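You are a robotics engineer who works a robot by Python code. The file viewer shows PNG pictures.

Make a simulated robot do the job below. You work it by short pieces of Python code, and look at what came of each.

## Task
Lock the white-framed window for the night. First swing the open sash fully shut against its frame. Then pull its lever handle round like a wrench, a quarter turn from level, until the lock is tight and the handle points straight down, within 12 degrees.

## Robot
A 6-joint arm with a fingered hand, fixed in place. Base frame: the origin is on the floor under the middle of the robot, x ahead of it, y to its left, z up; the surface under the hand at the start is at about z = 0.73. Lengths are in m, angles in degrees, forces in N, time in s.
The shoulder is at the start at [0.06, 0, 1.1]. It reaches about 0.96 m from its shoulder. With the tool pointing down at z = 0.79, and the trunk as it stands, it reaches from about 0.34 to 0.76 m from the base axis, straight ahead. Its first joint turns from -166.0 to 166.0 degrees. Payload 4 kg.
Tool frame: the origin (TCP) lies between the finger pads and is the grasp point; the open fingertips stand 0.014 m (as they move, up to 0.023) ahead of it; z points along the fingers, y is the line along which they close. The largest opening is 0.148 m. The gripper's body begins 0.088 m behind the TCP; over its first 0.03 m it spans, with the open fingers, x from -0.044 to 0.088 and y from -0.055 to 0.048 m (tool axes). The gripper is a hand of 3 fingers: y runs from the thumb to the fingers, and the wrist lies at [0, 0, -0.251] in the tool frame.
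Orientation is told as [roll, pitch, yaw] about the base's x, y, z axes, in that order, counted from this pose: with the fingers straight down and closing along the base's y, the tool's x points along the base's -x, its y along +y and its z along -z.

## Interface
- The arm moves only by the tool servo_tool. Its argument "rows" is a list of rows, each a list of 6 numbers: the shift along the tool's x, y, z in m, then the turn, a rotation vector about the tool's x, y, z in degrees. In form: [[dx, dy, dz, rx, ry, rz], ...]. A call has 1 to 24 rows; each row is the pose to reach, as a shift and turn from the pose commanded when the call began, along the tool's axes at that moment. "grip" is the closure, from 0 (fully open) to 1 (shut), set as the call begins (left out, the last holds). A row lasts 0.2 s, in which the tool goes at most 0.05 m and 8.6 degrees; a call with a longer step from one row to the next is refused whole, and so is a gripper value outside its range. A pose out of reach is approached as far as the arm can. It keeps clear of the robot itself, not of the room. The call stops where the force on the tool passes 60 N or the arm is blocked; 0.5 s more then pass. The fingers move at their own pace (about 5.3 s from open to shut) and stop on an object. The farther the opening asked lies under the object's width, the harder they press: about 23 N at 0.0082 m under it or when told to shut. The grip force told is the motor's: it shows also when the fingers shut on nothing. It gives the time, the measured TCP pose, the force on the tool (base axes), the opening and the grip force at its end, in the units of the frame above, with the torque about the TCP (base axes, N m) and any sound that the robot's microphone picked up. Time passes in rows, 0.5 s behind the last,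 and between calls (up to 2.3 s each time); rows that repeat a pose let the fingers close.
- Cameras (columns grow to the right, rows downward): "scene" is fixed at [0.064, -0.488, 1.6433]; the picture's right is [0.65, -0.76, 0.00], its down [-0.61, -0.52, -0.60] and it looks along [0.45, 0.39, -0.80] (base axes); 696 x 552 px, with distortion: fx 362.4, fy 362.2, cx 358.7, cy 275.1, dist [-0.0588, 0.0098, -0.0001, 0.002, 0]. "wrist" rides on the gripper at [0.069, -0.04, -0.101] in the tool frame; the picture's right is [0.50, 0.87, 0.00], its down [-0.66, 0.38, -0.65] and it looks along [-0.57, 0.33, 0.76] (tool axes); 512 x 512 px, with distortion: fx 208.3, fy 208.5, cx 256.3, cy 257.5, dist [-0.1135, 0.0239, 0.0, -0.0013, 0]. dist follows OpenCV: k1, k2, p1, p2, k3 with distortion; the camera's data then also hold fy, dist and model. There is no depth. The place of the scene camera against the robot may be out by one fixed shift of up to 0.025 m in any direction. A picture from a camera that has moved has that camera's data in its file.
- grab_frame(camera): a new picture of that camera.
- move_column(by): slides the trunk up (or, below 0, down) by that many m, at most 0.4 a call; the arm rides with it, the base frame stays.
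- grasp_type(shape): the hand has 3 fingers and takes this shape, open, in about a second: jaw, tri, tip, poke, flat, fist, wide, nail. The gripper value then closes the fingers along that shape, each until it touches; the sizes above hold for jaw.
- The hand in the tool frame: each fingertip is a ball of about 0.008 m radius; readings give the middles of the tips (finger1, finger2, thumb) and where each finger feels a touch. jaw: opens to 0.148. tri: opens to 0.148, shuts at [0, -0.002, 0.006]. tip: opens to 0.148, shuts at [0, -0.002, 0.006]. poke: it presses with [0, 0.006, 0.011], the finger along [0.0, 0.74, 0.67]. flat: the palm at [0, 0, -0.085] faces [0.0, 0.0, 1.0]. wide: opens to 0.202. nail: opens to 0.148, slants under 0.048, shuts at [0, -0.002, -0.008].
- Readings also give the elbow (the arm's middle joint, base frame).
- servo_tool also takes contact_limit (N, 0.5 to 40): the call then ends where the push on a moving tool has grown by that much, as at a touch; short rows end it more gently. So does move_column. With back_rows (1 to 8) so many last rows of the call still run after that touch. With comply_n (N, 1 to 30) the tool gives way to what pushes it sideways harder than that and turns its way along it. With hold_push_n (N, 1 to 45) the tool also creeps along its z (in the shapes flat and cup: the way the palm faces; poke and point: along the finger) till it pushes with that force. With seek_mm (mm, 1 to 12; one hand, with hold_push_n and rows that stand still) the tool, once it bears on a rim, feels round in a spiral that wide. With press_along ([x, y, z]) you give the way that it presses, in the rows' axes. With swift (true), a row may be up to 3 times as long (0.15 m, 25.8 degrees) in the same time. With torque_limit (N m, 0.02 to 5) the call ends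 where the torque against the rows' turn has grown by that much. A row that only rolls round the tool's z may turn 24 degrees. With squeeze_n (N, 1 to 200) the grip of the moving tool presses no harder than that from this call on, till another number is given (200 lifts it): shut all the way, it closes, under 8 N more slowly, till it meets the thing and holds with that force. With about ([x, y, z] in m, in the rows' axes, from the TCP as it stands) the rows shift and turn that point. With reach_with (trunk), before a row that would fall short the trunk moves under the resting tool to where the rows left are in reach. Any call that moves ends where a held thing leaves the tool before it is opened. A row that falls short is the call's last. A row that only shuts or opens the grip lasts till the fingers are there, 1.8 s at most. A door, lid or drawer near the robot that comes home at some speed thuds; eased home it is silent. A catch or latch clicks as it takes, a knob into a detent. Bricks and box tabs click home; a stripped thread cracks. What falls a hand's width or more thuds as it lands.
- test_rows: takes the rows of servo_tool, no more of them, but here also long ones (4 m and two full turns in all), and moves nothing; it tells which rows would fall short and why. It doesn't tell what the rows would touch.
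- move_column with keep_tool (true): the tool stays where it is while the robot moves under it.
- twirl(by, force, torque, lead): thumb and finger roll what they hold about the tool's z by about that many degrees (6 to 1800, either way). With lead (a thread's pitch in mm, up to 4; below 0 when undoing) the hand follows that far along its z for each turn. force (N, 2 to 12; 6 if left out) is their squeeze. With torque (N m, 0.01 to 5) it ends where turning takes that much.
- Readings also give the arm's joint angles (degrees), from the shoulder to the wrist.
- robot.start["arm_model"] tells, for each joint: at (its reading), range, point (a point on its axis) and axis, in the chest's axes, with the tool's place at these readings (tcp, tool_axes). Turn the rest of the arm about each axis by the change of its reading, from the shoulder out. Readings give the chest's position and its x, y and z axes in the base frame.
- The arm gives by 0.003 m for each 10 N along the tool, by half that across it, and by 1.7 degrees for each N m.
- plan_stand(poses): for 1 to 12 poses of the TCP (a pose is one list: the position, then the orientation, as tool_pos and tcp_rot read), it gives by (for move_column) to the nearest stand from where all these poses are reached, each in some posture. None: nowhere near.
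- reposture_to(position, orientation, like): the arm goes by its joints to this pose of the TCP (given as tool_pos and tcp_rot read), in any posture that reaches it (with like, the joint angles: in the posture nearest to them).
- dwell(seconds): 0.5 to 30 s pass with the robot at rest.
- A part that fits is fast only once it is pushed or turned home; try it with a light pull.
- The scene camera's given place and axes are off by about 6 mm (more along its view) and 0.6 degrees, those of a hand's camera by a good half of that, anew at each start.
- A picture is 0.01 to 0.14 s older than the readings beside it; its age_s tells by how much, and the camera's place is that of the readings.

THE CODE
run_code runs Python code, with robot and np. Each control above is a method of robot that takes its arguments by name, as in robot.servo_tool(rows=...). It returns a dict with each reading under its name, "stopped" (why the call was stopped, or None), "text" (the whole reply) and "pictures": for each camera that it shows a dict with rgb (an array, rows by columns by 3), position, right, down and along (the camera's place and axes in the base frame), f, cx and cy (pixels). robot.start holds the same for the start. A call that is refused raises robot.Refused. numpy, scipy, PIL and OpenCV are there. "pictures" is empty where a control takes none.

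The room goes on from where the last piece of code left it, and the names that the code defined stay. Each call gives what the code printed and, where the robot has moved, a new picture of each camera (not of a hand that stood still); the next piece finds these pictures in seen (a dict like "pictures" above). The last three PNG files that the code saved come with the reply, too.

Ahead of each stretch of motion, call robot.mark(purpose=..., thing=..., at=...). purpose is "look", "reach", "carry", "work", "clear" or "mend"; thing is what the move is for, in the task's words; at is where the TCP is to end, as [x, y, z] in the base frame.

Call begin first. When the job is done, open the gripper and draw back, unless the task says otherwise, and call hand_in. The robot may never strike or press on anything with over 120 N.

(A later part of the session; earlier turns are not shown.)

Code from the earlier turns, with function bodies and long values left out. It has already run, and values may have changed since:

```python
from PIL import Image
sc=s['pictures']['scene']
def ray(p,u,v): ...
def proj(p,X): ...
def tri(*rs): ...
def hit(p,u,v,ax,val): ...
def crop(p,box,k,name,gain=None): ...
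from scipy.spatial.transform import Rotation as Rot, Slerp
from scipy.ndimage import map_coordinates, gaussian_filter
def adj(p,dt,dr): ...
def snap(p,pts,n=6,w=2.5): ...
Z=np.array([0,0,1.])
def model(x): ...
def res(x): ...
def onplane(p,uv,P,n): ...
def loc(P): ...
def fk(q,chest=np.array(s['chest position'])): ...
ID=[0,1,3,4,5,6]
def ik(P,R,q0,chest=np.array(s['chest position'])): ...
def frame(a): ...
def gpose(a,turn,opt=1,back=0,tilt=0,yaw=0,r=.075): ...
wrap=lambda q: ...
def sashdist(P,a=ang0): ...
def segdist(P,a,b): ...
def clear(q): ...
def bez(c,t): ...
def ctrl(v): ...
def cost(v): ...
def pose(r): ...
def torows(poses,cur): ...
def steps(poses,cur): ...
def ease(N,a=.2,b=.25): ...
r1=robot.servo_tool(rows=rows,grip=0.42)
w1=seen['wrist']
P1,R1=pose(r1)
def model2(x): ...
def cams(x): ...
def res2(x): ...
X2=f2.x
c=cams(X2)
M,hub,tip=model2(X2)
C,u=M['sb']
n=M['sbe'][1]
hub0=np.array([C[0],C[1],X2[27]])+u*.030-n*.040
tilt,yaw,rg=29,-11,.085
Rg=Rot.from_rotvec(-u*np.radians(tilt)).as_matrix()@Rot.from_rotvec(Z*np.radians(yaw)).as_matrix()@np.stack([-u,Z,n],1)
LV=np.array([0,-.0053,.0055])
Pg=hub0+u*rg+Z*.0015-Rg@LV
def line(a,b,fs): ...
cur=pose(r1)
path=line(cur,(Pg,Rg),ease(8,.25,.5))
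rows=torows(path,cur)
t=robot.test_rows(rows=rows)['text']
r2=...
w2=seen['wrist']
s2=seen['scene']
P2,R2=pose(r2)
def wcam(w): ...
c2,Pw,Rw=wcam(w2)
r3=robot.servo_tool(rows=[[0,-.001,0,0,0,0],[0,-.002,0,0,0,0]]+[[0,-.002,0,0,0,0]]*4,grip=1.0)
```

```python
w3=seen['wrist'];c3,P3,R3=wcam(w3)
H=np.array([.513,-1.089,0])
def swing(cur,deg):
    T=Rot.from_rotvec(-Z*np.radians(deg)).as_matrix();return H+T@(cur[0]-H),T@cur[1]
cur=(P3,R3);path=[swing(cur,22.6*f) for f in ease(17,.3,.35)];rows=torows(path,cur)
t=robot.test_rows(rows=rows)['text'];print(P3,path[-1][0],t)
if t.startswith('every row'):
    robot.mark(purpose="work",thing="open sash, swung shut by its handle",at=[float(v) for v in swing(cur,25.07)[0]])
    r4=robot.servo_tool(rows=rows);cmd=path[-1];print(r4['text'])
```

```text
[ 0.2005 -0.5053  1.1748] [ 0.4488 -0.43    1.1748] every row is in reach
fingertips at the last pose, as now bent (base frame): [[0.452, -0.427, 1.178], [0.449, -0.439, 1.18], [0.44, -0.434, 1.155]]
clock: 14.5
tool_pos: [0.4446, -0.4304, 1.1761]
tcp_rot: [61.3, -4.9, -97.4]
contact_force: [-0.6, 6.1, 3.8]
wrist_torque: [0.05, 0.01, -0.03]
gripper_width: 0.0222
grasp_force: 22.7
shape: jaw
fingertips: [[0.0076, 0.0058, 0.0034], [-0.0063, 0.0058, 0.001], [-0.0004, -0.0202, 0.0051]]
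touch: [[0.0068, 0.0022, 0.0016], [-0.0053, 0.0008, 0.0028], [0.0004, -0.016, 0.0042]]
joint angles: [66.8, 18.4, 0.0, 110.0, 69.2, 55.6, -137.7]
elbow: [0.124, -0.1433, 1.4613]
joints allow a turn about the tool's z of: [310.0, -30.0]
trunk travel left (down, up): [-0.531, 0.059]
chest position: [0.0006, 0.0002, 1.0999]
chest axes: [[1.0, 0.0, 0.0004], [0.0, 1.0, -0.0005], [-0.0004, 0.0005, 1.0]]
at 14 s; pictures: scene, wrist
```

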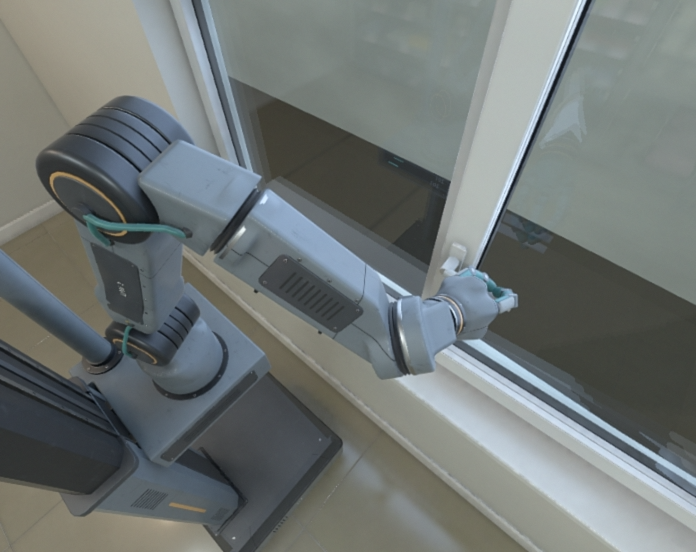

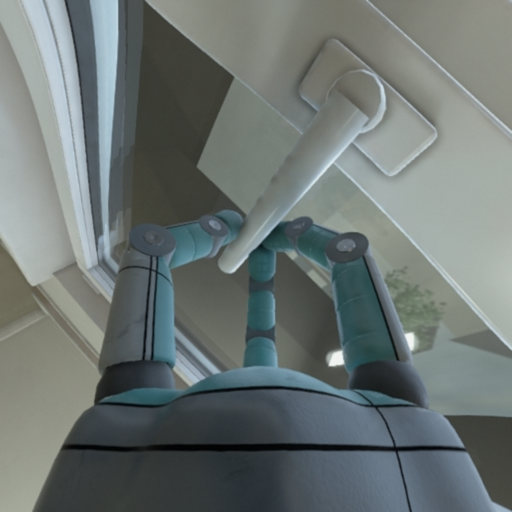

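```python
w4=seen['wrist'];s4=seen['scene'];c4,P4,R4=wcam(w4);print(P4)
cur=cmd;ds=np.cumsum([.004,.005,.005,.005,.004,.003]+[.002]*12)
path=[]
for d in ds:
    p,R=swing(cur,np.degrees(d/.662));path.append((p+np.array([0,.0015,.0005])*min(1,d/.02),R))
robot.mark(purpose="work",thing="open sash, eased shut against its frame",at=[.478,-.426,1.175])
r5=robot.servo_tool(rows=torows(path,cur),contact_limit=12);print(r5['text'])
```

```text
[ 0.4461 -0.4301  1.1766]
clock: 17.6
tool_pos: [0.4748, -0.4272, 1.1768]
tcp_rot: [61.3, -5.4, -100.5]
contact_force: [-6.7, 1.4, 2.9]
wrist_torque: [-0.01, 0.02, 0.01]
gripper_width: 0.0233
grasp_force: 22.8
shape: jaw
fingertips: [[0.0069, 0.0047, 0.001], [-0.0055, 0.0052, 0.0011], [-0.0002, -0.0211, 0.0049]]
touch: [[0.0057, 0.0011, 0.002], [-0.0061, 0.0012, 0.0022], [0.0, -0.0164, 0.0045]]
joint angles: [61.9, 18.3, 0.0, 110.1, 76.3, 47.9, -135.5]
elbow: [0.1366, -0.1432, 1.46]
joints allow a turn about the tool's z of: [310.0, -30.0]
trunk travel left (down, up): [-0.531, 0.059]
chest position: [-0.0008, -0.0006, 1.0991]
chest axes: [[1.0, 0.0002, 0.0009], [-0.0002, 1.0, 0.0001], [-0.0009, -0.0001, 1.0]]
stopped in row 13: the force on the tool changed by as much as was asked; the commanded pose now lies on the row's line, as far along as the tool got
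at 18 s; pictures: scene, wrist
```

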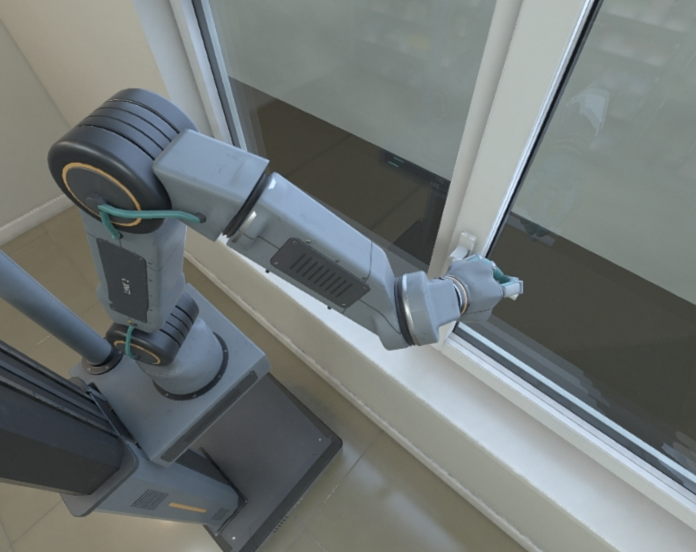

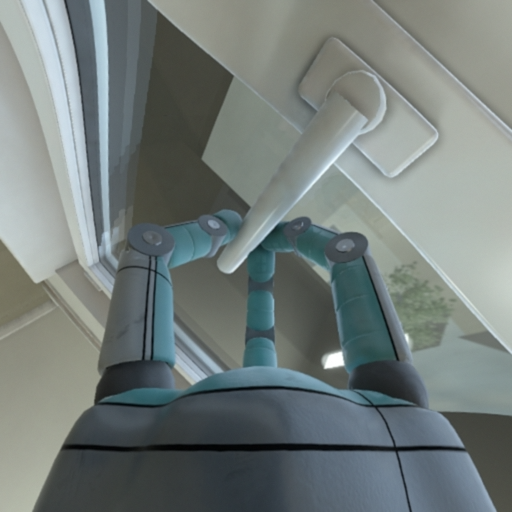

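```python
w5=seen['wrist'];s5=seen['scene'];c5,P5,R5=wcam(w5);print(P5)
Ps=[wcam(robot.grab_frame(camera='wrist')['pictures']['wrist'])[1] for _ in range(3)];print(Ps)
cs=c['s']
crop(s5,(400,180,560,340),7,'a.png',(40,230));crop(s5,(430,320,696,552),4,'b.png',(60,240));crop(w5,(200,0,512,290),4,'c.png',(60,220))
for xx in(.473,.477):
    print(xx,hit(c5,353,98,0,xx),hit(c5,225.5,266,0,xx))
print('sash bottom pred',proj(cs,[[.515,y,X2[21]] for y in(-.45,-.6,-.75,-.9)]))
```

```text
[ 0.4757 -0.4263  1.1763]
[array([ 0.4757, -0.4263,  1.1763]), array([ 0.4757, -0.4263,  1.1763]), array([ 0.4757, -0.4263,  1.1763])]
0.473 [ 0.473  -0.3428  1.166 ] [ 0.473  -0.463   1.1682]
0.477 [ 0.477  -0.3429  1.1653] [ 0.477  -0.4683  1.1676]
sash bottom pred [[464.724  366.522 ]
 [517.9764 403.8136]
 [576.9715 445.0166]
 [642.3291 490.5441]]
at 18 s; pictures: a.png, b.png, c.png
```

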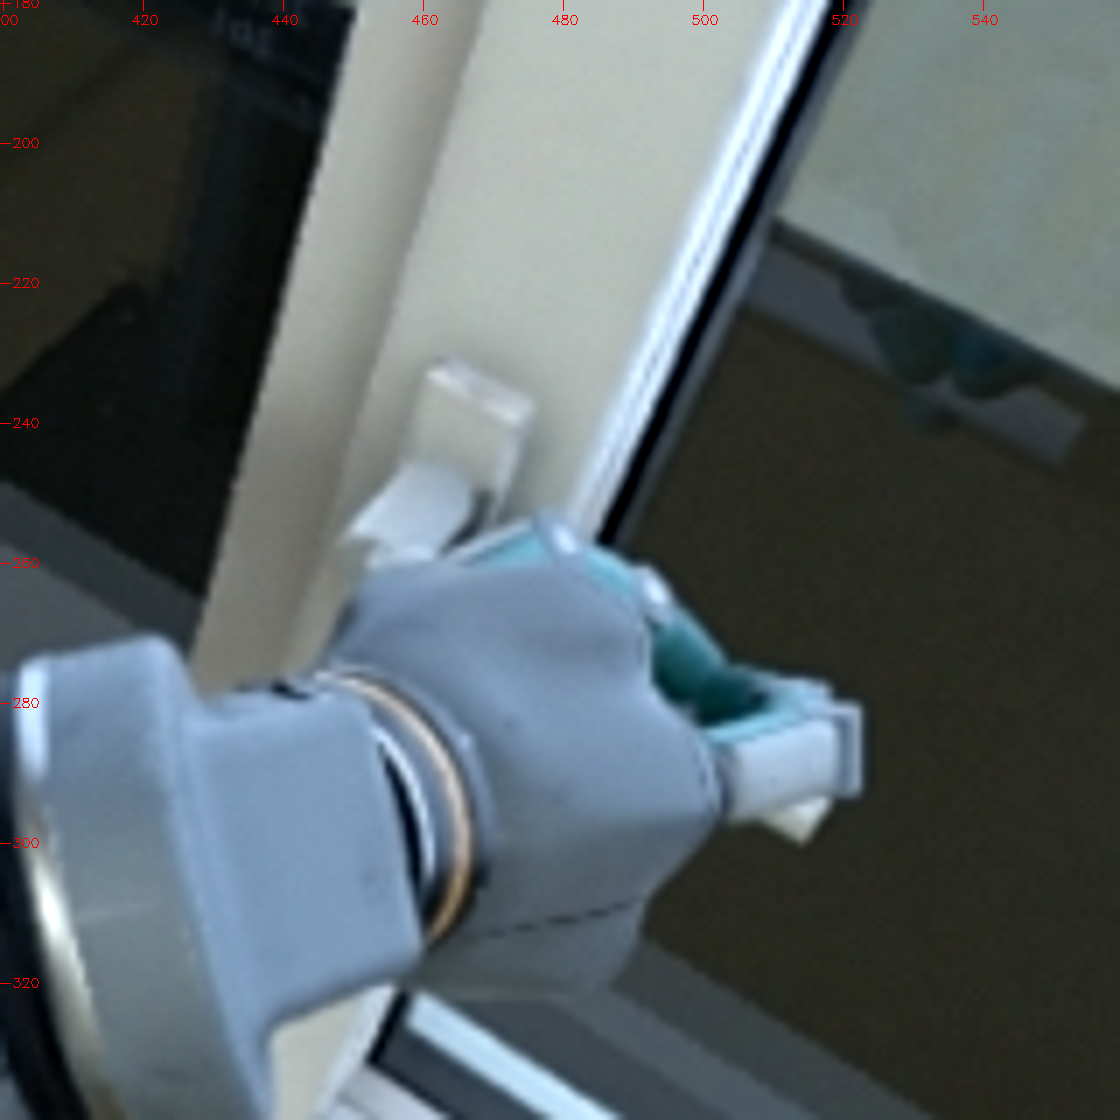

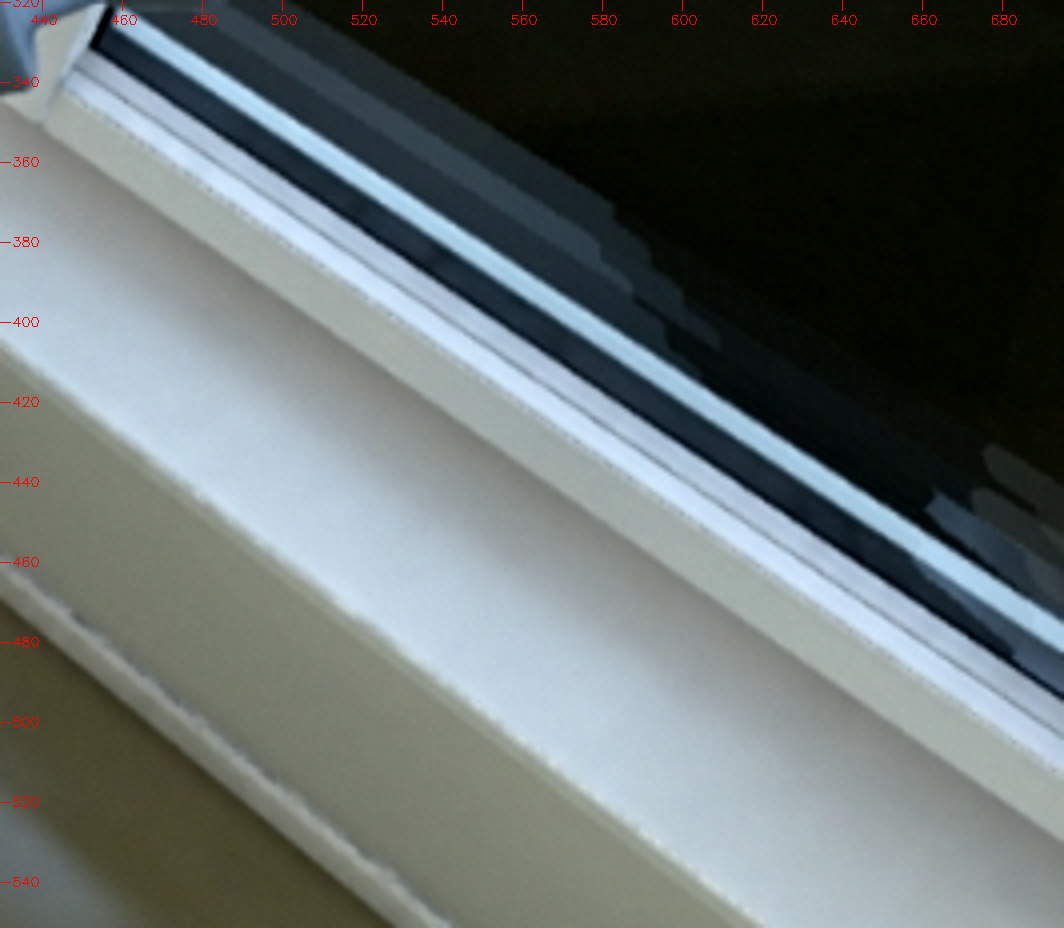

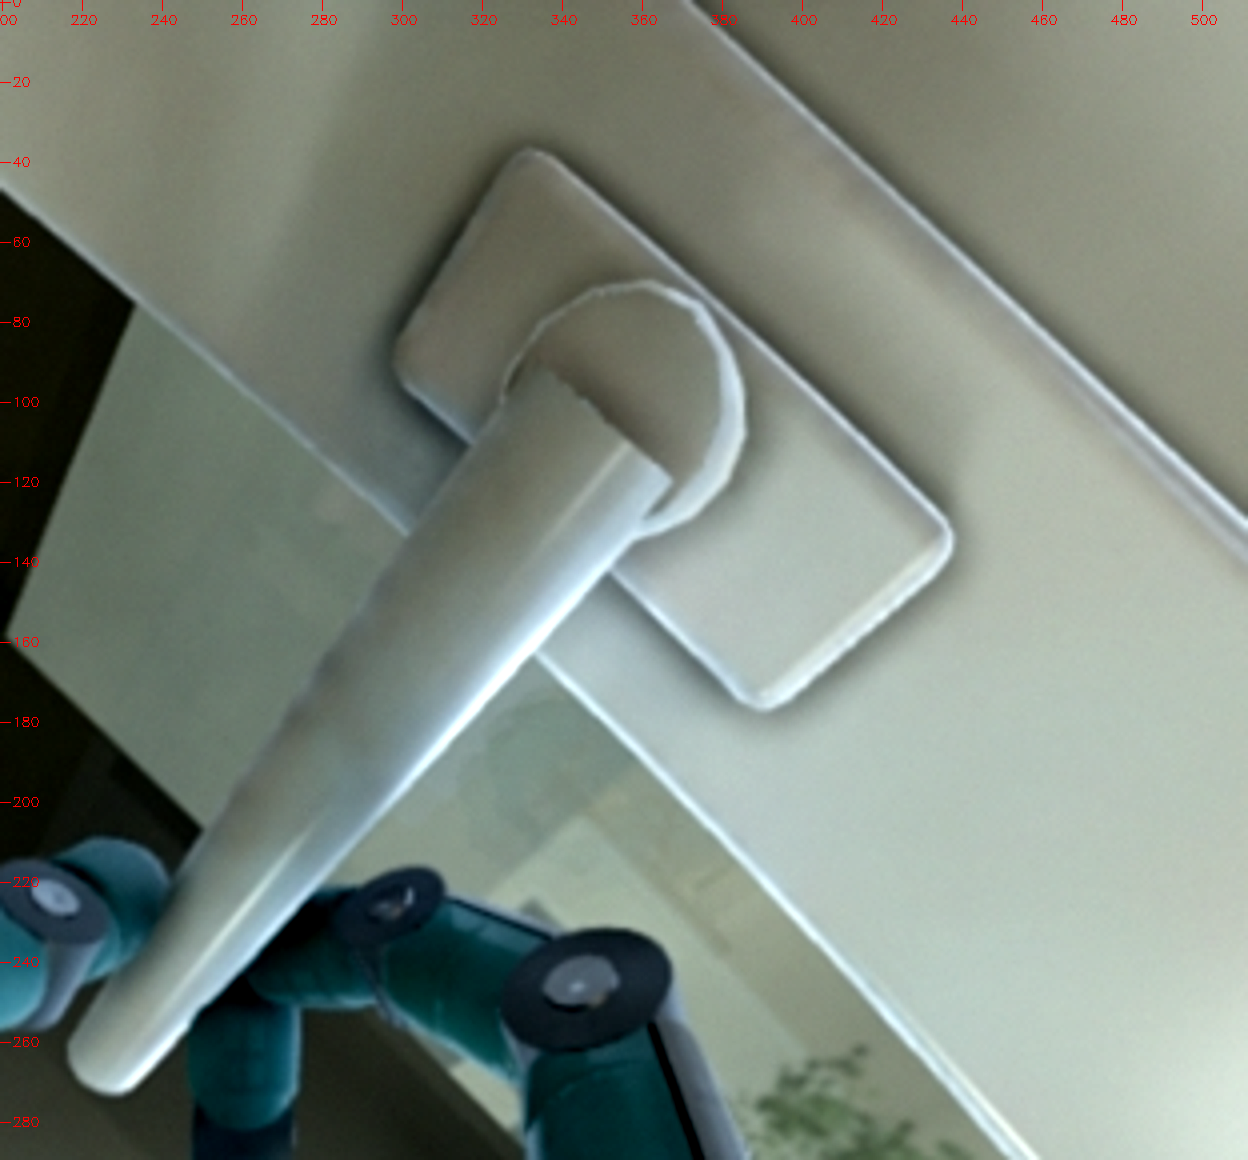

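```python
def lineang(p,cam,seg,z,w=1.8):
    P=np.array([hit(cam,*q,2,z) for q in snap(p,seg,14,w)]);k=np.polyfit(P[:,1],P[:,0],1)
    return round(-np.degrees(np.arctan(k[0])),2),round(np.polyval(k,-.4),4),round(np.std(P[:,0]-np.polyval(k,P[:,1])),4)
print('frame top (start)',lineang(sc,cs,[(445,344),(645,483)],.78),lineang(sc,cs,[(466,330),(694,481)],.78))
print('sill',lineang(s5,cs,[(432,405),(617,550)],.73))
SEG=[[(454,333),(694,493.5)],[(458,325.5),(694,481.5)],[(461,322.5),(694,473.5)]]
print('sash',[lineang(s5,cs,g,.84) for g in SEG],lineang(s5,cs,[(445,354),(694,529)],.779))
print('hub tri',tri(ray(c5,353,98),ray(cs,453,259)))
HUB=np.array([.475,-.3430,1.1660]);EX=np.array([1.,0,0])
def turn(cur,deg,dx=0):
    T=Rot.from_rotvec(EX*np.radians(deg)).as_matrix();return HUB+T@(cur[0]-HUB)+EX*dx,T@cur[1]
cur=(P5,R5);path=[turn(cur,93*f) for f in ease(20)]
print(robot.test_rows(rows=torows(path,cur))['text'])
q=r5['joint angles']
for p in path[::3]:q,e=ik(*p,q);print(q.round(),fk(q)[2][5])
```

```text
frame top (start) (np.float64(-0.01), np.float64(0.5362), np.float64(0.0002)) (np.float64(-0.0), np.float64(0.6093), np.float64(0.0001))
sill (np.float64(-0.07), np.float64(0.3912), np.float64(0.0006))
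sash [(np.float64(0.06), np.float64(0.5435), np.float64(0.0001)), (np.float64(0.06), np.float64(0.5673), np.float64(0.0001)), (np.float64(0.05), np.float64(0.5833), np.float64(0.0001))] (np.float64(0.04), np.float64(0.5094), np.float64(0.0001))
hub tri (array([ 0.4735, -0.343 ,  1.1658]), [np.float64(0.0001653646273015478), np.float64(0.00016536462730140563)])
every row is in reach
fingertips at the last pose, as now bent (base frame): [[0.482, -0.354, 1.087], [0.479, -0.355, 1.075], [0.471, -0.33, 1.081]]
[  62.   18.    0.  110.   76.   48. -135.] [ 0.2609 -0.377   1.2948]
[  63.   22.    0.  107.   68.   54. -123.] [ 0.2609 -0.4015  1.2857]
[  65.   28.    0.  102.   58.   66. -109.] [ 0.2609 -0.4356  1.2618]
[ 66.  33.   0.  99.  52.  77. -99.] [ 0.2609 -0.4607  1.2285]
[ 67.  38.   0.  98.  49.  88. -92.] [ 0.261  -0.4742  1.1891]
[ 67.  42.   0.  99.  47.  98. -86.] [ 0.261  -0.4751  1.1488]
[ 67.  44.   0. 100.  47. 103. -84.] [ 0.261  -0.4708  1.1283]
at 18 s; pictures: scene, wrist
```

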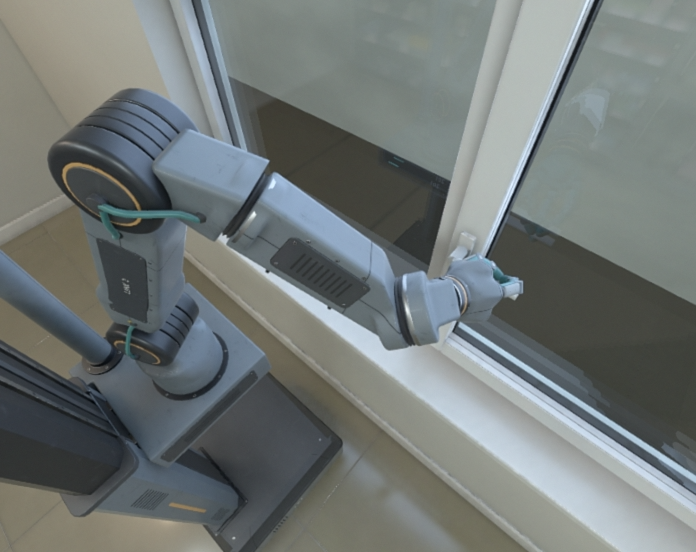

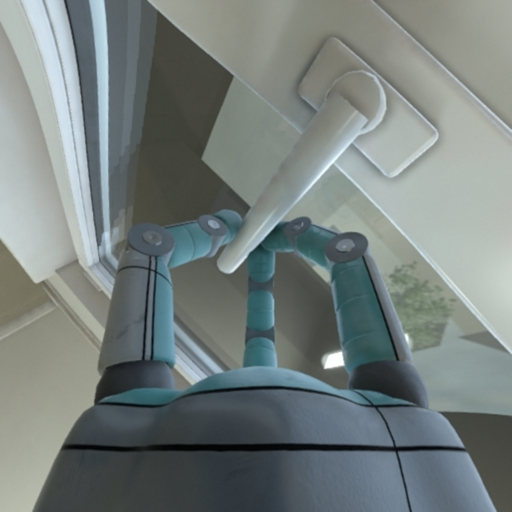

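```python
path=[turn(cur,91.5*f,.001*min(1,f*12)) for f in ease(24,.12,.2)]
robot.mark(purpose="work",thing="lever handle, a quarter turn down to lock",at=[float(v) for v in path[-1][0]])
r6=robot.servo_tool(rows=torows(path,cur),contact_limit=38);print(r6['text'])
```

```text
clock: 19.7
tool_pos: [0.4793, -0.4258, 1.1434]
tcp_rot: [57.0, 16.4, -100.9]
contact_force: [0.8, 0.1, 0.4]
wrist_torque: [-0.03, 0.02, -0.01]
gripper_width: 0.0146
grasp_force: 11.0
shape: jaw
fingertips: [[0.0084, 0.0, 0.0015], [0.0026, 0.007, -0.0009], [0.0012, -0.0073, 0.0008]]
joint angles: [64.1, 25.3, 0.0, 103.0, 61.0, 60.2, -113.1]
elbow: [0.1458, -0.1822, 1.4387]
joints allow a turn about the tool's z of: [280.0, -60.0]
trunk travel left (down, up): [-0.531, 0.059]
chest position: [0.0007, -0.0009, 1.0996]
chest axes: [[1.0, 0.0, 0.0], [0.0, 1.0, 0.0005], [0.0, -0.0005, 1.0]]
stopped in row 7: the held thing left the tool; the commanded pose is now the measured one
at 20 s; pictures: scene, wrist
```

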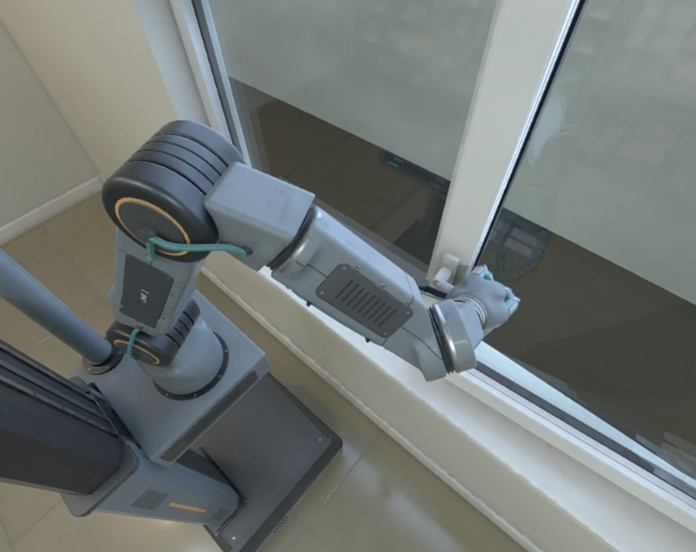

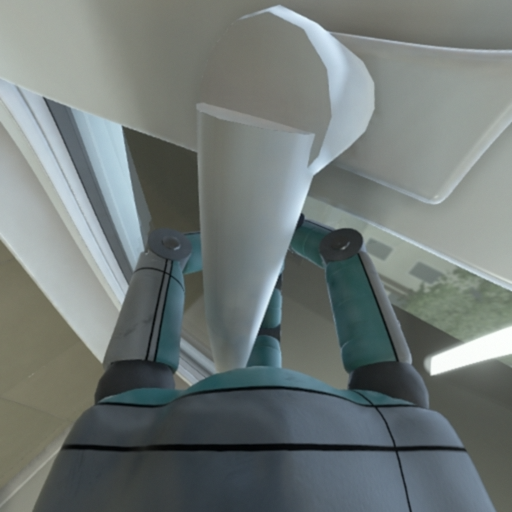

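```python
g=robot.grab_frame(camera='wrist');print(g['text']);w6=g['pictures']['wrist'];s6=robot.grab_frame(camera='scene')['pictures']['scene']
c6,P6,R6=wcam(w6);print(P6,R6,c6['position'])
crop(s6,(400,200,560,360),7,'a.png',(40,230));crop(w6,(0,0,512,512),2,'b.png',(20,220));crop(s6,(430,320,696,552),4,'c.png',(60,240))
```

```text
taken
[ 0.481  -0.4268  1.1416] [[ 0.1783  0.4882  0.8543]
 [ 0.9432 -0.3323 -0.0069]
 [ 0.2804  0.8071 -0.5198]] [ 0.3857 -0.3501  1.1807]
at 21 s; pictures: a.png, b.png, c.png
```

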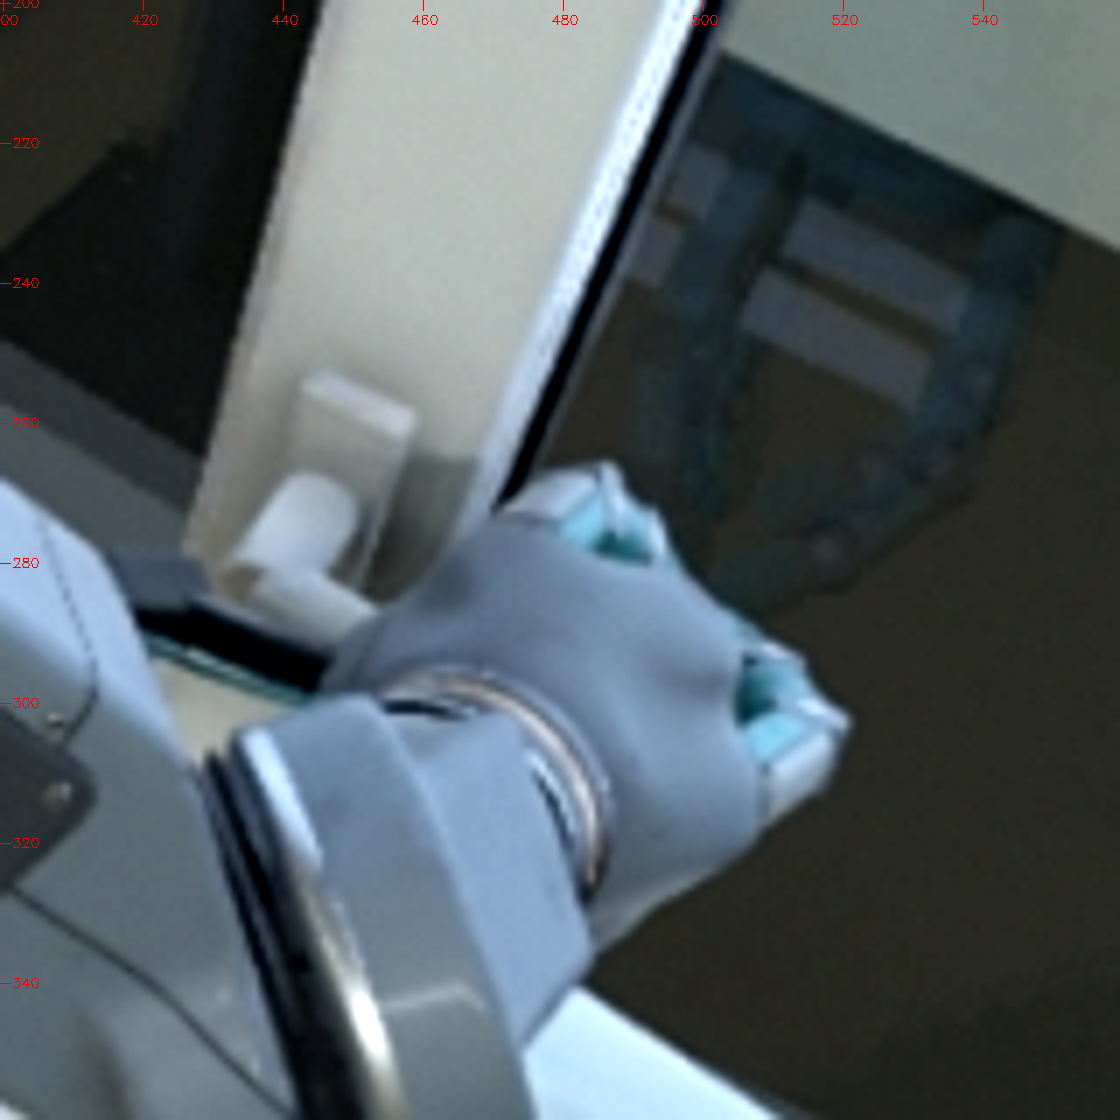

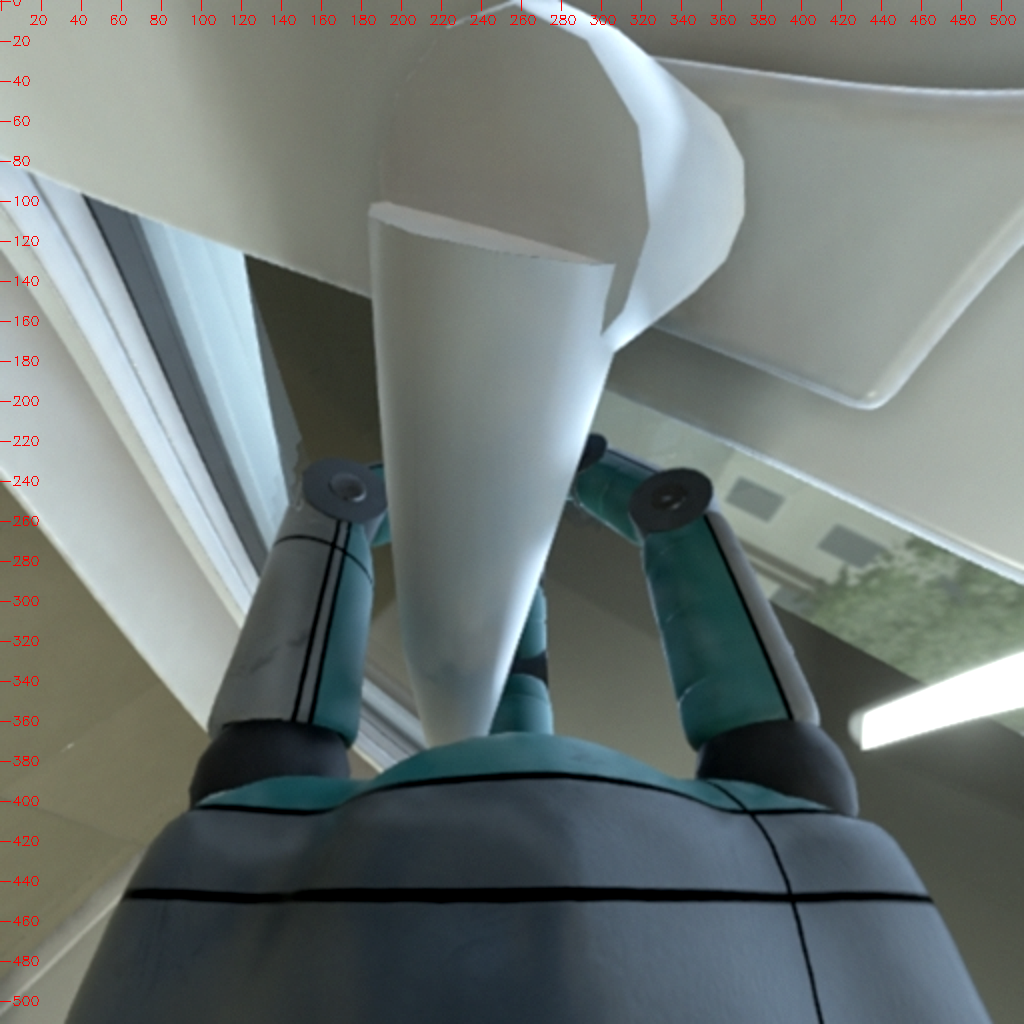

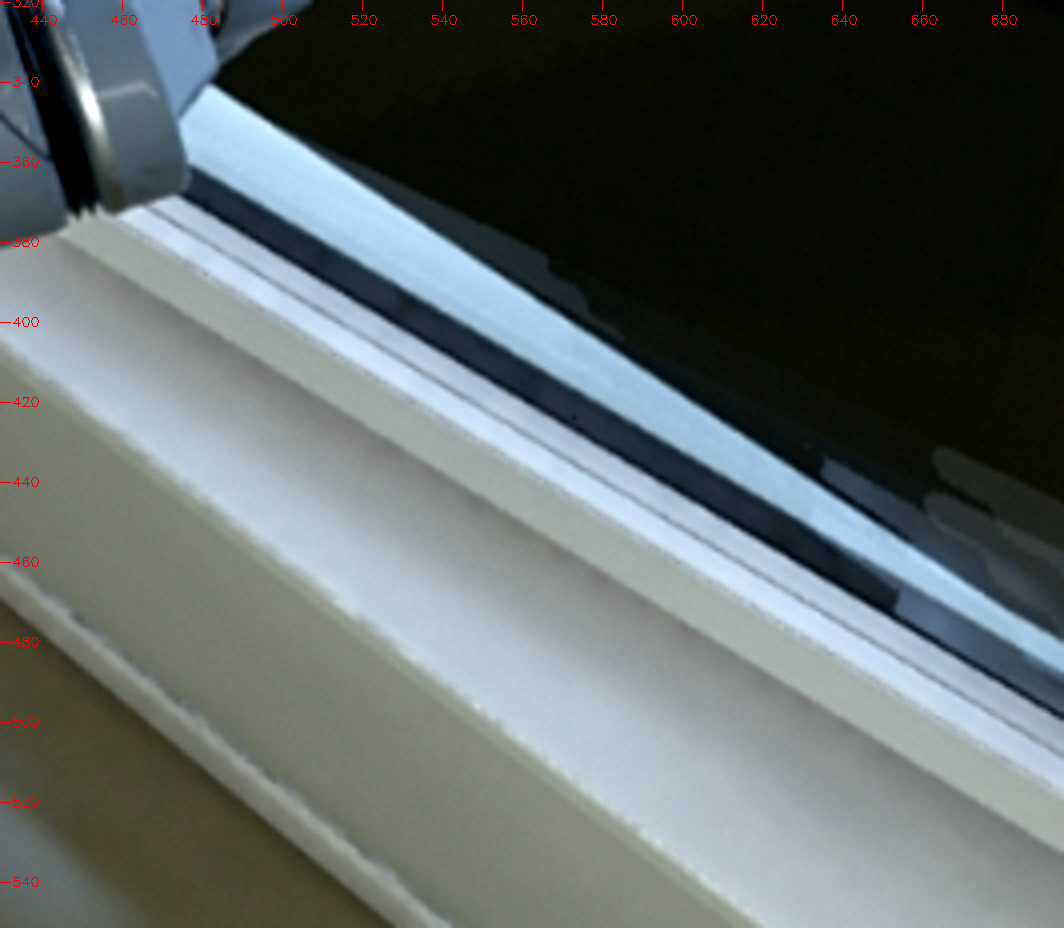

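```python
w7=robot.grab_frame(camera='wrist')['pictures']['wrist'];s7=robot.grab_frame(camera='scene')['pictures']['scene']
print('change',np.abs(gaussian_filter(w7['rgb'].mean(2)-w6['rgb'].mean(2),1)).max())
print('sash',lineang(s7,cs,[(477,368.5),(694,499)],.84,2.5))
hb,e=tri(ray(c6,250,116),ray(cs,436,283));print(hb,e)
a6=np.arctan2(.4735-hb[0],.746);u6,n6=frame(a6);print(np.degrees(a6))
for pair in[((186,150),(306,175)),((192,240),(284,250)),((200,310),(259,318)),((212,368),(244,364))]:
    d=sum(ray(c6,*q)[1] for q in pair);o=c6['position'];P=o+d*((hb-o)@n6)/(d@n6)
    print((P-hb)@u6,P[2]-hb[2],R6.T@(P-P6))
print(r6.keys())
Image.fromarray(w7['rgb']).save('a.png')
```

```text
change 22.07976889468995
sash (np.float64(4.87), np.float64(0.4866), np.float64(0.0001))
[ 0.4062 -0.3512  1.169 ] [np.float64(0.0016494793077239352), np.float64(0.0016494793077239489)]
5.151834643902706
0.006061669360685401 -0.0009770507203674672 [ 0.0597 -0.038  -0.0776]
0.01897702691039841 -0.0009696714942777351 [ 0.0478 -0.0331 -0.0766]
0.04127320738994639 -0.0014910661786611268 [ 0.0271 -0.0252 -0.0744]
0.07987819519445888 -0.0003170504509346639 [-0.0082 -0.0098 -0.0718]
dict_keys(['stopped', 'text', 'clock', 'tool_pos', 'tcp_rot', 'contact_force', 'wrist_torque', 'gripper_width', 'grasp_force', 'shape', 'fingertips', 'joint angles', 'elbow', "joints allow a turn about the tool's z of", 'trunk travel left (down, up)', 'chest position', 'chest axes', 'stopped in row 7', 'pictures'])
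at 21 s; pictures: a.png
```

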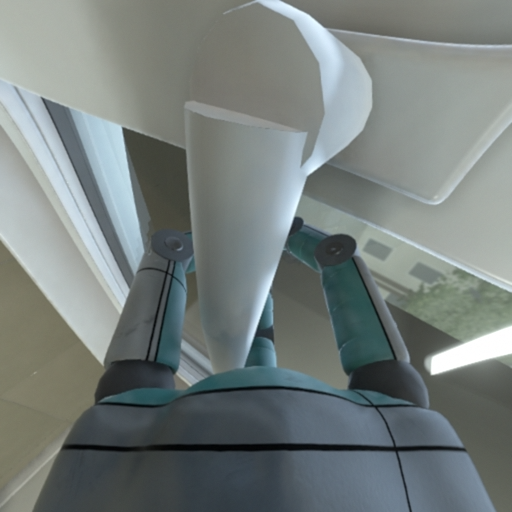

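```python
def tool_hit(cam,P,R,uv,nrm,off):
    o,d=ray(cam,*uv);o=R.T@(o-P);d=R.T@d;return o+d*(off-o@nrm)/(d@nrm)
nT=np.array([1.,0,0]);nF=np.array([.5,-.866,0]);rF=np.array([.866,.5,0])
for name,th,f1 in[('0.148',[(107,232),(117,182.5)],[(415,234),(400,185)]),('0.086',[(105.5,233),(167,205)],[(411,234.5),(364,196)]),('0.056',[(126.5,233.5),(190,214)],[(386,235),(338,206.5)]),('pinch',[(155,239),(215,225)],[(346,246),(300,227)]),('shut',[(173.5,243)],[(333.5,249)])]:
    print(name,[tool_hit(c2,Pw,Rw,q,nT,o) for q,o in zip(th,(.0105,.009))],[(lambda p:np.array([p@rF,p[2]]))(tool_hit(c2,Pw,Rw,q,nF,o)) for q,o in zip(f1,(.0105,.009))])
print('scene f1',[(lambda p:np.array([p@rF,p[2]]))(tool_hit(cs,Pw,Rw,q,nF,-o)) for q,o in[((411,441.3),.0105),((423.5,426.7),.009),((406,487),0)]])
print('thumb base',tool_hit(c2,Pw,Rw,(135,375),nT,0.005))
crop(w7,(100,180,420,420),4,'a.png');crop(w3,(80,170,420,420),4,'b.png')
```

```text
0.148 [array([ 0.0105, -0.0653, -0.048 ]), array([ 0.009 , -0.0779, -0.0167])] [array([ 0.0645, -0.0482]), array([ 0.076 , -0.0162])]
0.086 [array([ 0.0105, -0.0654, -0.0487]), array([ 0.009 , -0.0549, -0.0166])] [array([ 0.0635, -0.0477]), array([ 0.0609, -0.0124])]
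0.056 [array([ 0.0105, -0.0601, -0.0452]), array([ 0.009 , -0.0441, -0.0155])] [array([ 0.0569, -0.0435]), array([ 0.0483, -0.0114])]
pinch [array([ 0.0105, -0.051 , -0.0423]), array([ 0.009 , -0.0312, -0.0152])] [array([ 0.0428, -0.0409]), array([ 0.0278, -0.0141])]
shut [array([ 0.0105, -0.0446, -0.0405])] [array([ 0.0381, -0.0398])]
scene f1 [array([ 0.0585, -0.0465]), array([ 0.0499, -0.0129]), array([ 0.0398, -0.0883])]
thumb base [ 0.005  -0.0399 -0.0851]
at 21 s; pictures: a.png, b.png
```

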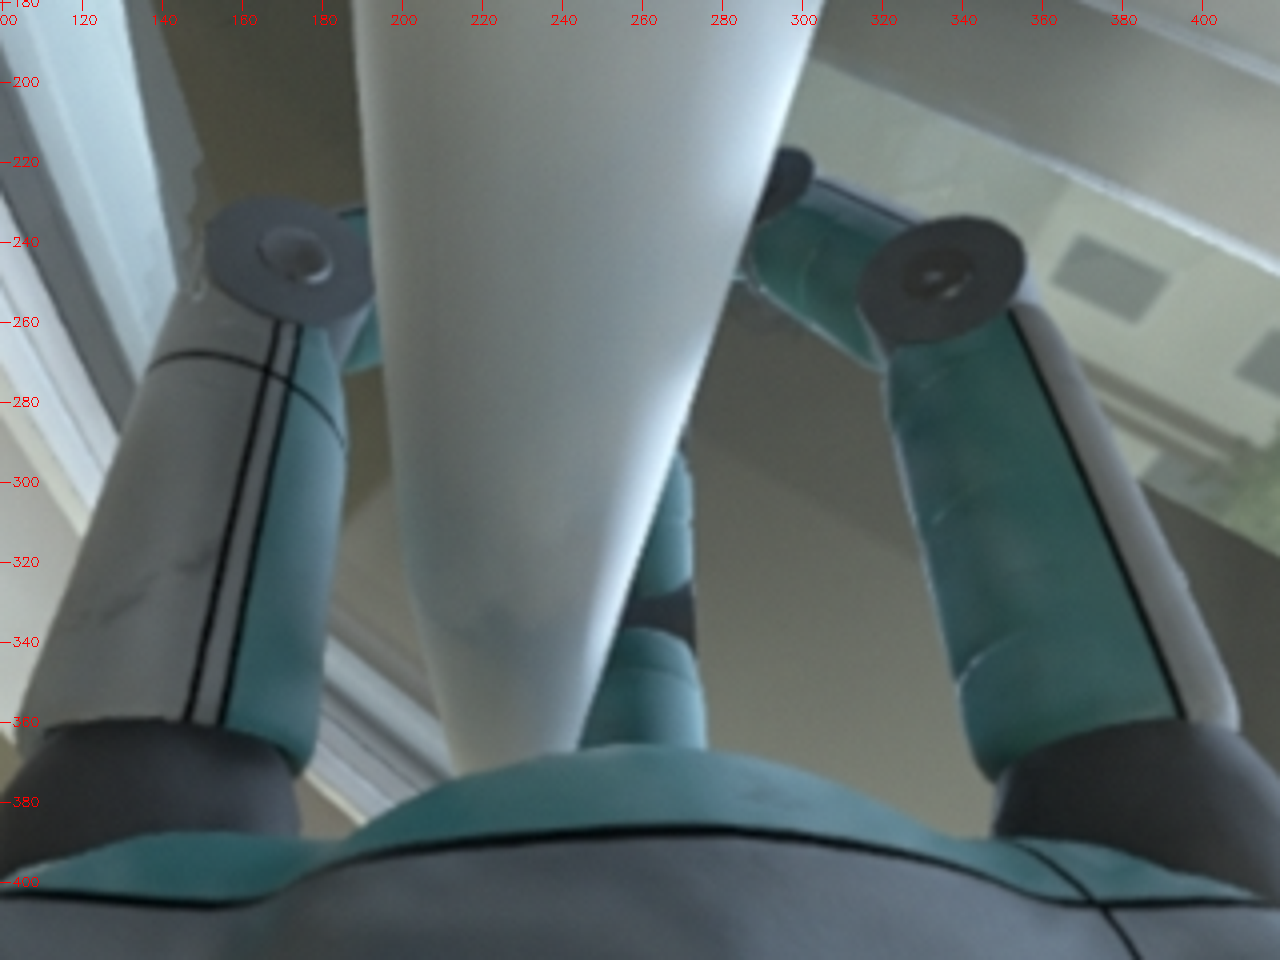

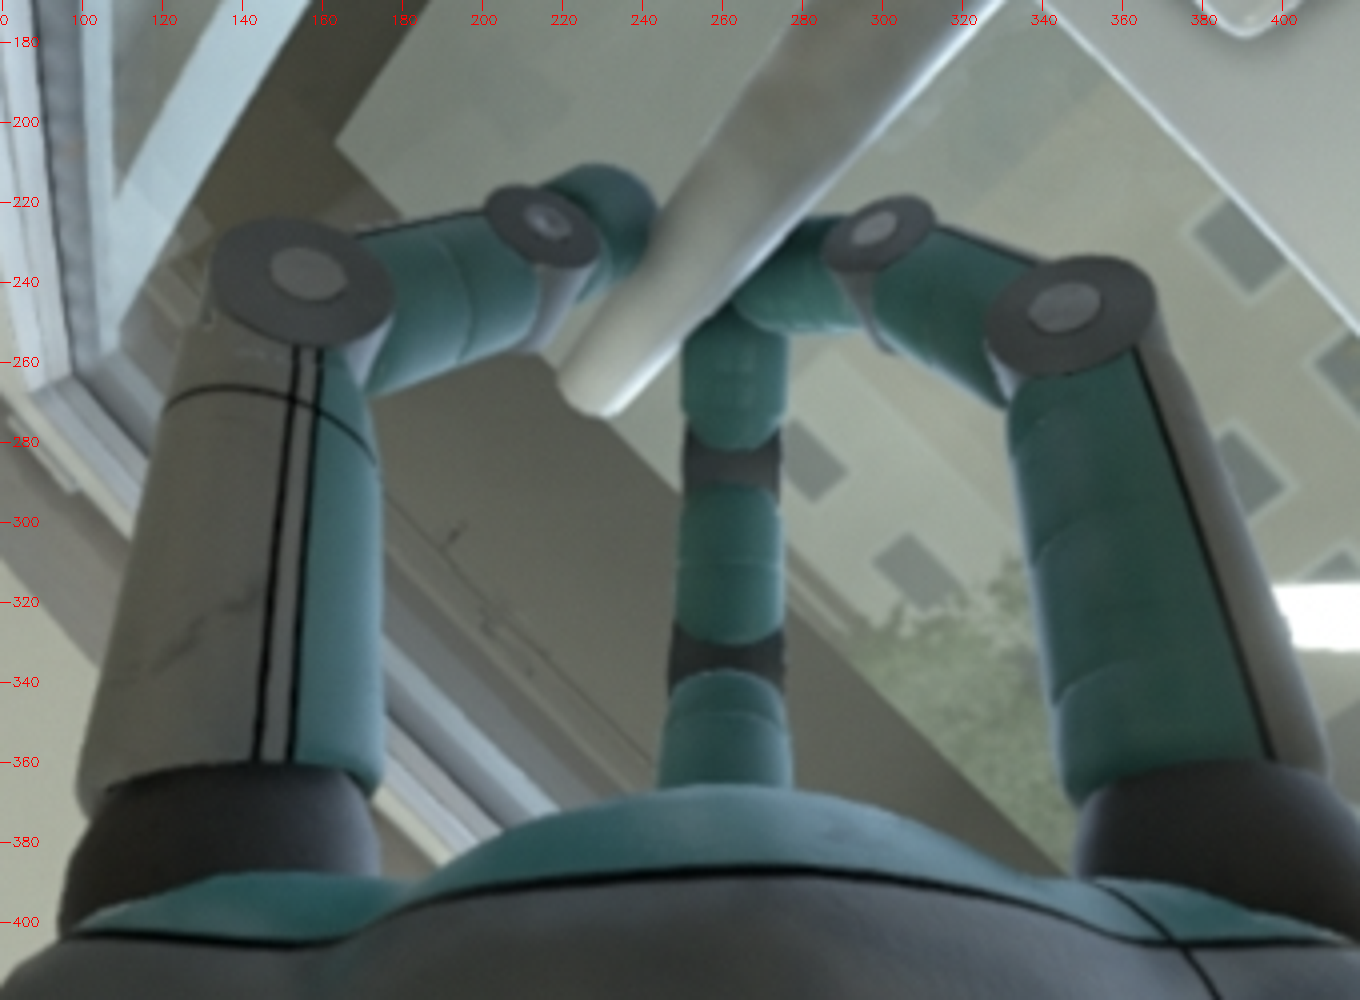

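```python
HUB=np.array([.4738,-.3430,1.1660])
def lever(a):
    T=Rot.from_rotvec(Z*a).as_matrix();u,n=frame(a);return H+T@(HUB-H),u,n
def hpose(a,r,tilt,roll,lv,yaw=0):
    h,u,n=lever(a)
    R=Rot.from_rotvec(-u*np.radians(tilt)).as_matrix()@Rot.from_rotvec(Z*np.radians(yaw)).as_matrix()@np.stack([-u,Z,n],1)@Rot.from_rotvec([0,0,np.radians(roll)]).as_matrix()
    return h+u*r+Z*.001-R@np.array(lv),R
def fing(op):
    rho=op/2+.008
    return np.array([[.038,-.088],[np.interp(op,[0,.056,.086],[.042,.059,.065]),np.interp(op,[0,.056,.086],[-.040,-.045,-.048])],[np.interp(op,[0,.056,.086],[.023,.046,.058]),-.014],[rho,.006]])
def gaps(P,R,a,op):
    h,u,n=lever(a);h=h+Z*.001;F=fing(op);out=[]
    F=np.vstack([np.linspace(F[i],F[i+1],12) for i in range(3)]);rad=np.repeat([.0105,.009,.008],12)
    for an in(30,150,270):
        Q=np.c_[F[:,0]*np.cos(np.radians(an)),F[:,0]*np.sin(np.radians(an)),F[:,1]]@R.T+P
        out.append((segdist(Q,h,h+u*.122)-rad-.0085).min())
    return np.array(out)
a6=np.radians(5.0);h6,u6,n6=lever(a6)
r_now=.072;lv0=R6.T@(h6+u6*r_now+Z*.001-P6);print(h6,lv0)
lvB=np.array([0,-.010,.031]);PB,RB=hpose(a6,.095,15,5,lvB,-4)
sl=Slerp([0,1],Rot.from_matrix([R6,RB]));path=[];fs=ease(14,.35,.2)
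for i,f in enumerate(fs):
    g=min(1,f/.75);g=g*(2-g);R=sl(g).as_matrix();lv=lv0+(lvB-lv0)*[f,g,f]
    P=h6+u6*(r_now+(.095-r_now)*f)+Z*.001-R@lv;path.append((P,R))
    print(P,lv,gaps(P,R,a6,min(.06,.028*.2*i)),ik(P,R,r6['joint angles'])[0][ID].round())
cur=(P6,R6);rows=torows(path,cur);print(steps(path,cur).max(0),robot.test_rows(rows=rows)['text'])
```

```text
[ 0.4089 -0.3493  1.166 ] [ 0.0009 -0.0136 -0.0695]
[ 0.4803 -0.4269  1.1426] [ 0.0009 -0.0135 -0.0684] [ 0.0241 -0.0009  0.0055] [  64.   26.  103.   62.   61. -115.]
[ 0.4782 -0.4273  1.1454] [ 0.0008 -0.0132 -0.0654] [0.0241 0.0001 0.0069] [  65.   26.  103.   63.   62. -118.]
[ 0.4744 -0.4278  1.1498] [ 0.0008 -0.0128 -0.0604] [0.0239 0.0017 0.009 ] [  66.   26.  104.   65.   63. -123.]
[ 0.4688 -0.4286  1.1551] [ 0.0007 -0.0122 -0.0533] [0.0238 0.004  0.0119] [  67.   26.  105.   66.   66. -129.]
[ 0.4609 -0.4297  1.1608] [ 0.0006 -0.0116 -0.0442] [0.0238 0.0075 0.0154] [  68.   26.  107.   68.   70. -136.]
[ 0.4519 -0.4311  1.1657] [ 0.0006 -0.011  -0.0343] [0.0211 0.008  0.0128] [  70.   26.  107.   68.   73. -142.]
[ 0.4426 -0.4327  1.1696] [ 0.0005 -0.0106 -0.0244] [0.0177 0.0079 0.0106] [  72.   26.  108.   68.   77. -146.]
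[ 0.4331 -0.4346  1.1727] [ 0.0004 -0.0103 -0.0146] [0.0158 0.0083 0.0088] [  73.   26.  108.   67.   79. -150.]
[ 0.4237 -0.4367  1.1754] [ 0.0003 -0.0101 -0.0047] [0.0136 0.0075 0.0064] [  74.   26.  108.   66.   82. -152.]
[ 0.4142 -0.439   1.178 ] [ 0.0002 -0.01    0.0052] [0.0126 0.0075 0.0066] [  76.   26.  108.   65.   83. -153.]
[ 0.4049 -0.4413  1.1805] [ 0.0001 -0.01    0.0151] [0.0149 0.0112 0.0109] [  77.   26.  108.   63.   84. -153.]
[ 0.3965 -0.4433  1.1828] [ 0.0001 -0.01    0.0239] [0.019  0.017  0.0166] [  78.   26.  108.   62.   85. -153.]
[ 0.3915 -0.4446  1.1842] [ 0.     -0.01    0.0292] [0.0216 0.0206 0.0197] [  79.   26.  108.   61.   86. -153.]
[ 0.3899 -0.445   1.1846] [ 0.    -0.01   0.031] [0.0226 0.0218 0.0208] [  79.   26.  108.   61.   86. -153.]
[0.0104 3.971 ] every row is in reach
fingertips at the last pose, as now bent (base frame): [[0.395, -0.438, 1.188], [0.395, -0.455, 1.191], [0.391, -0.443, 1.174]]
at 21 s; pictures: scene, wrist
```

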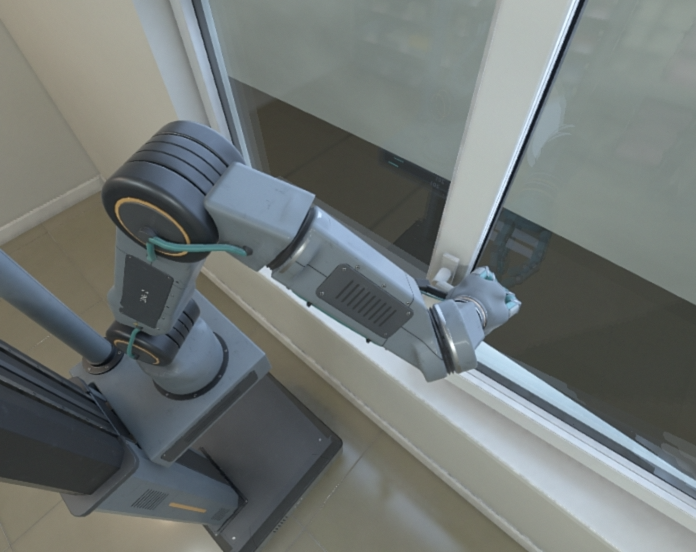

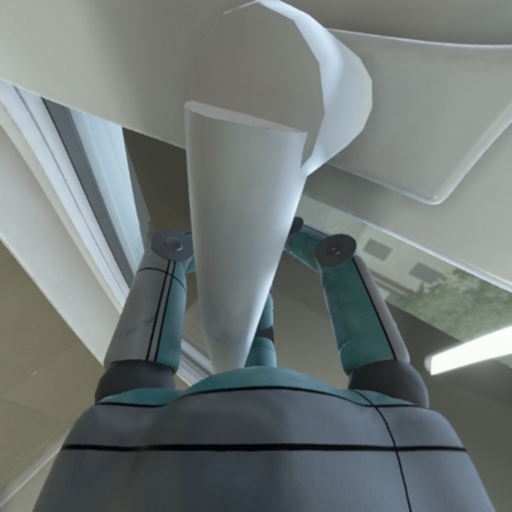

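```python
robot.mark(purpose="mend",thing="lever handle, let out of the hand after it slipped",at=[float(v) for v in path[-1][0]])
r7=robot.servo_tool(rows=rows,grip=0.6);cmd=path[-1];print(r7['text'])
```

```text
clock: 24.5
tool_pos: [0.387, -0.4446, 1.1865]
tcp_rot: [74.7, 4.2, -90.3]
contact_force: [0.1, 0.4, -0.4]
wrist_torque: [-0.01, 0.01, 0.03]
gripper_width: 0.0591
grasp_force: 0.1
shape: jaw
fingertips: [[0.0331, 0.0191, 0.0062], [-0.0328, 0.0189, 0.0067], [-0.0002, -0.0376, 0.0063]]
joint angles: [79.1, 25.2, 0.0, 107.9, 60.5, 85.9, -151.7]
elbow: [0.0941, -0.2019, 1.4374]
joints allow a turn about the tool's z of: [320.0, -20.0]
trunk travel left (down, up): [-0.531, 0.059]
chest position: [0.0005, -0.001, 1.0997]
chest axes: [[1.0, 0.0, 0.0003], [0.0, 1.0, 0.0005], [-0.0003, -0.0005, 1.0]]
at 25 s; pictures: scene, wrist
```

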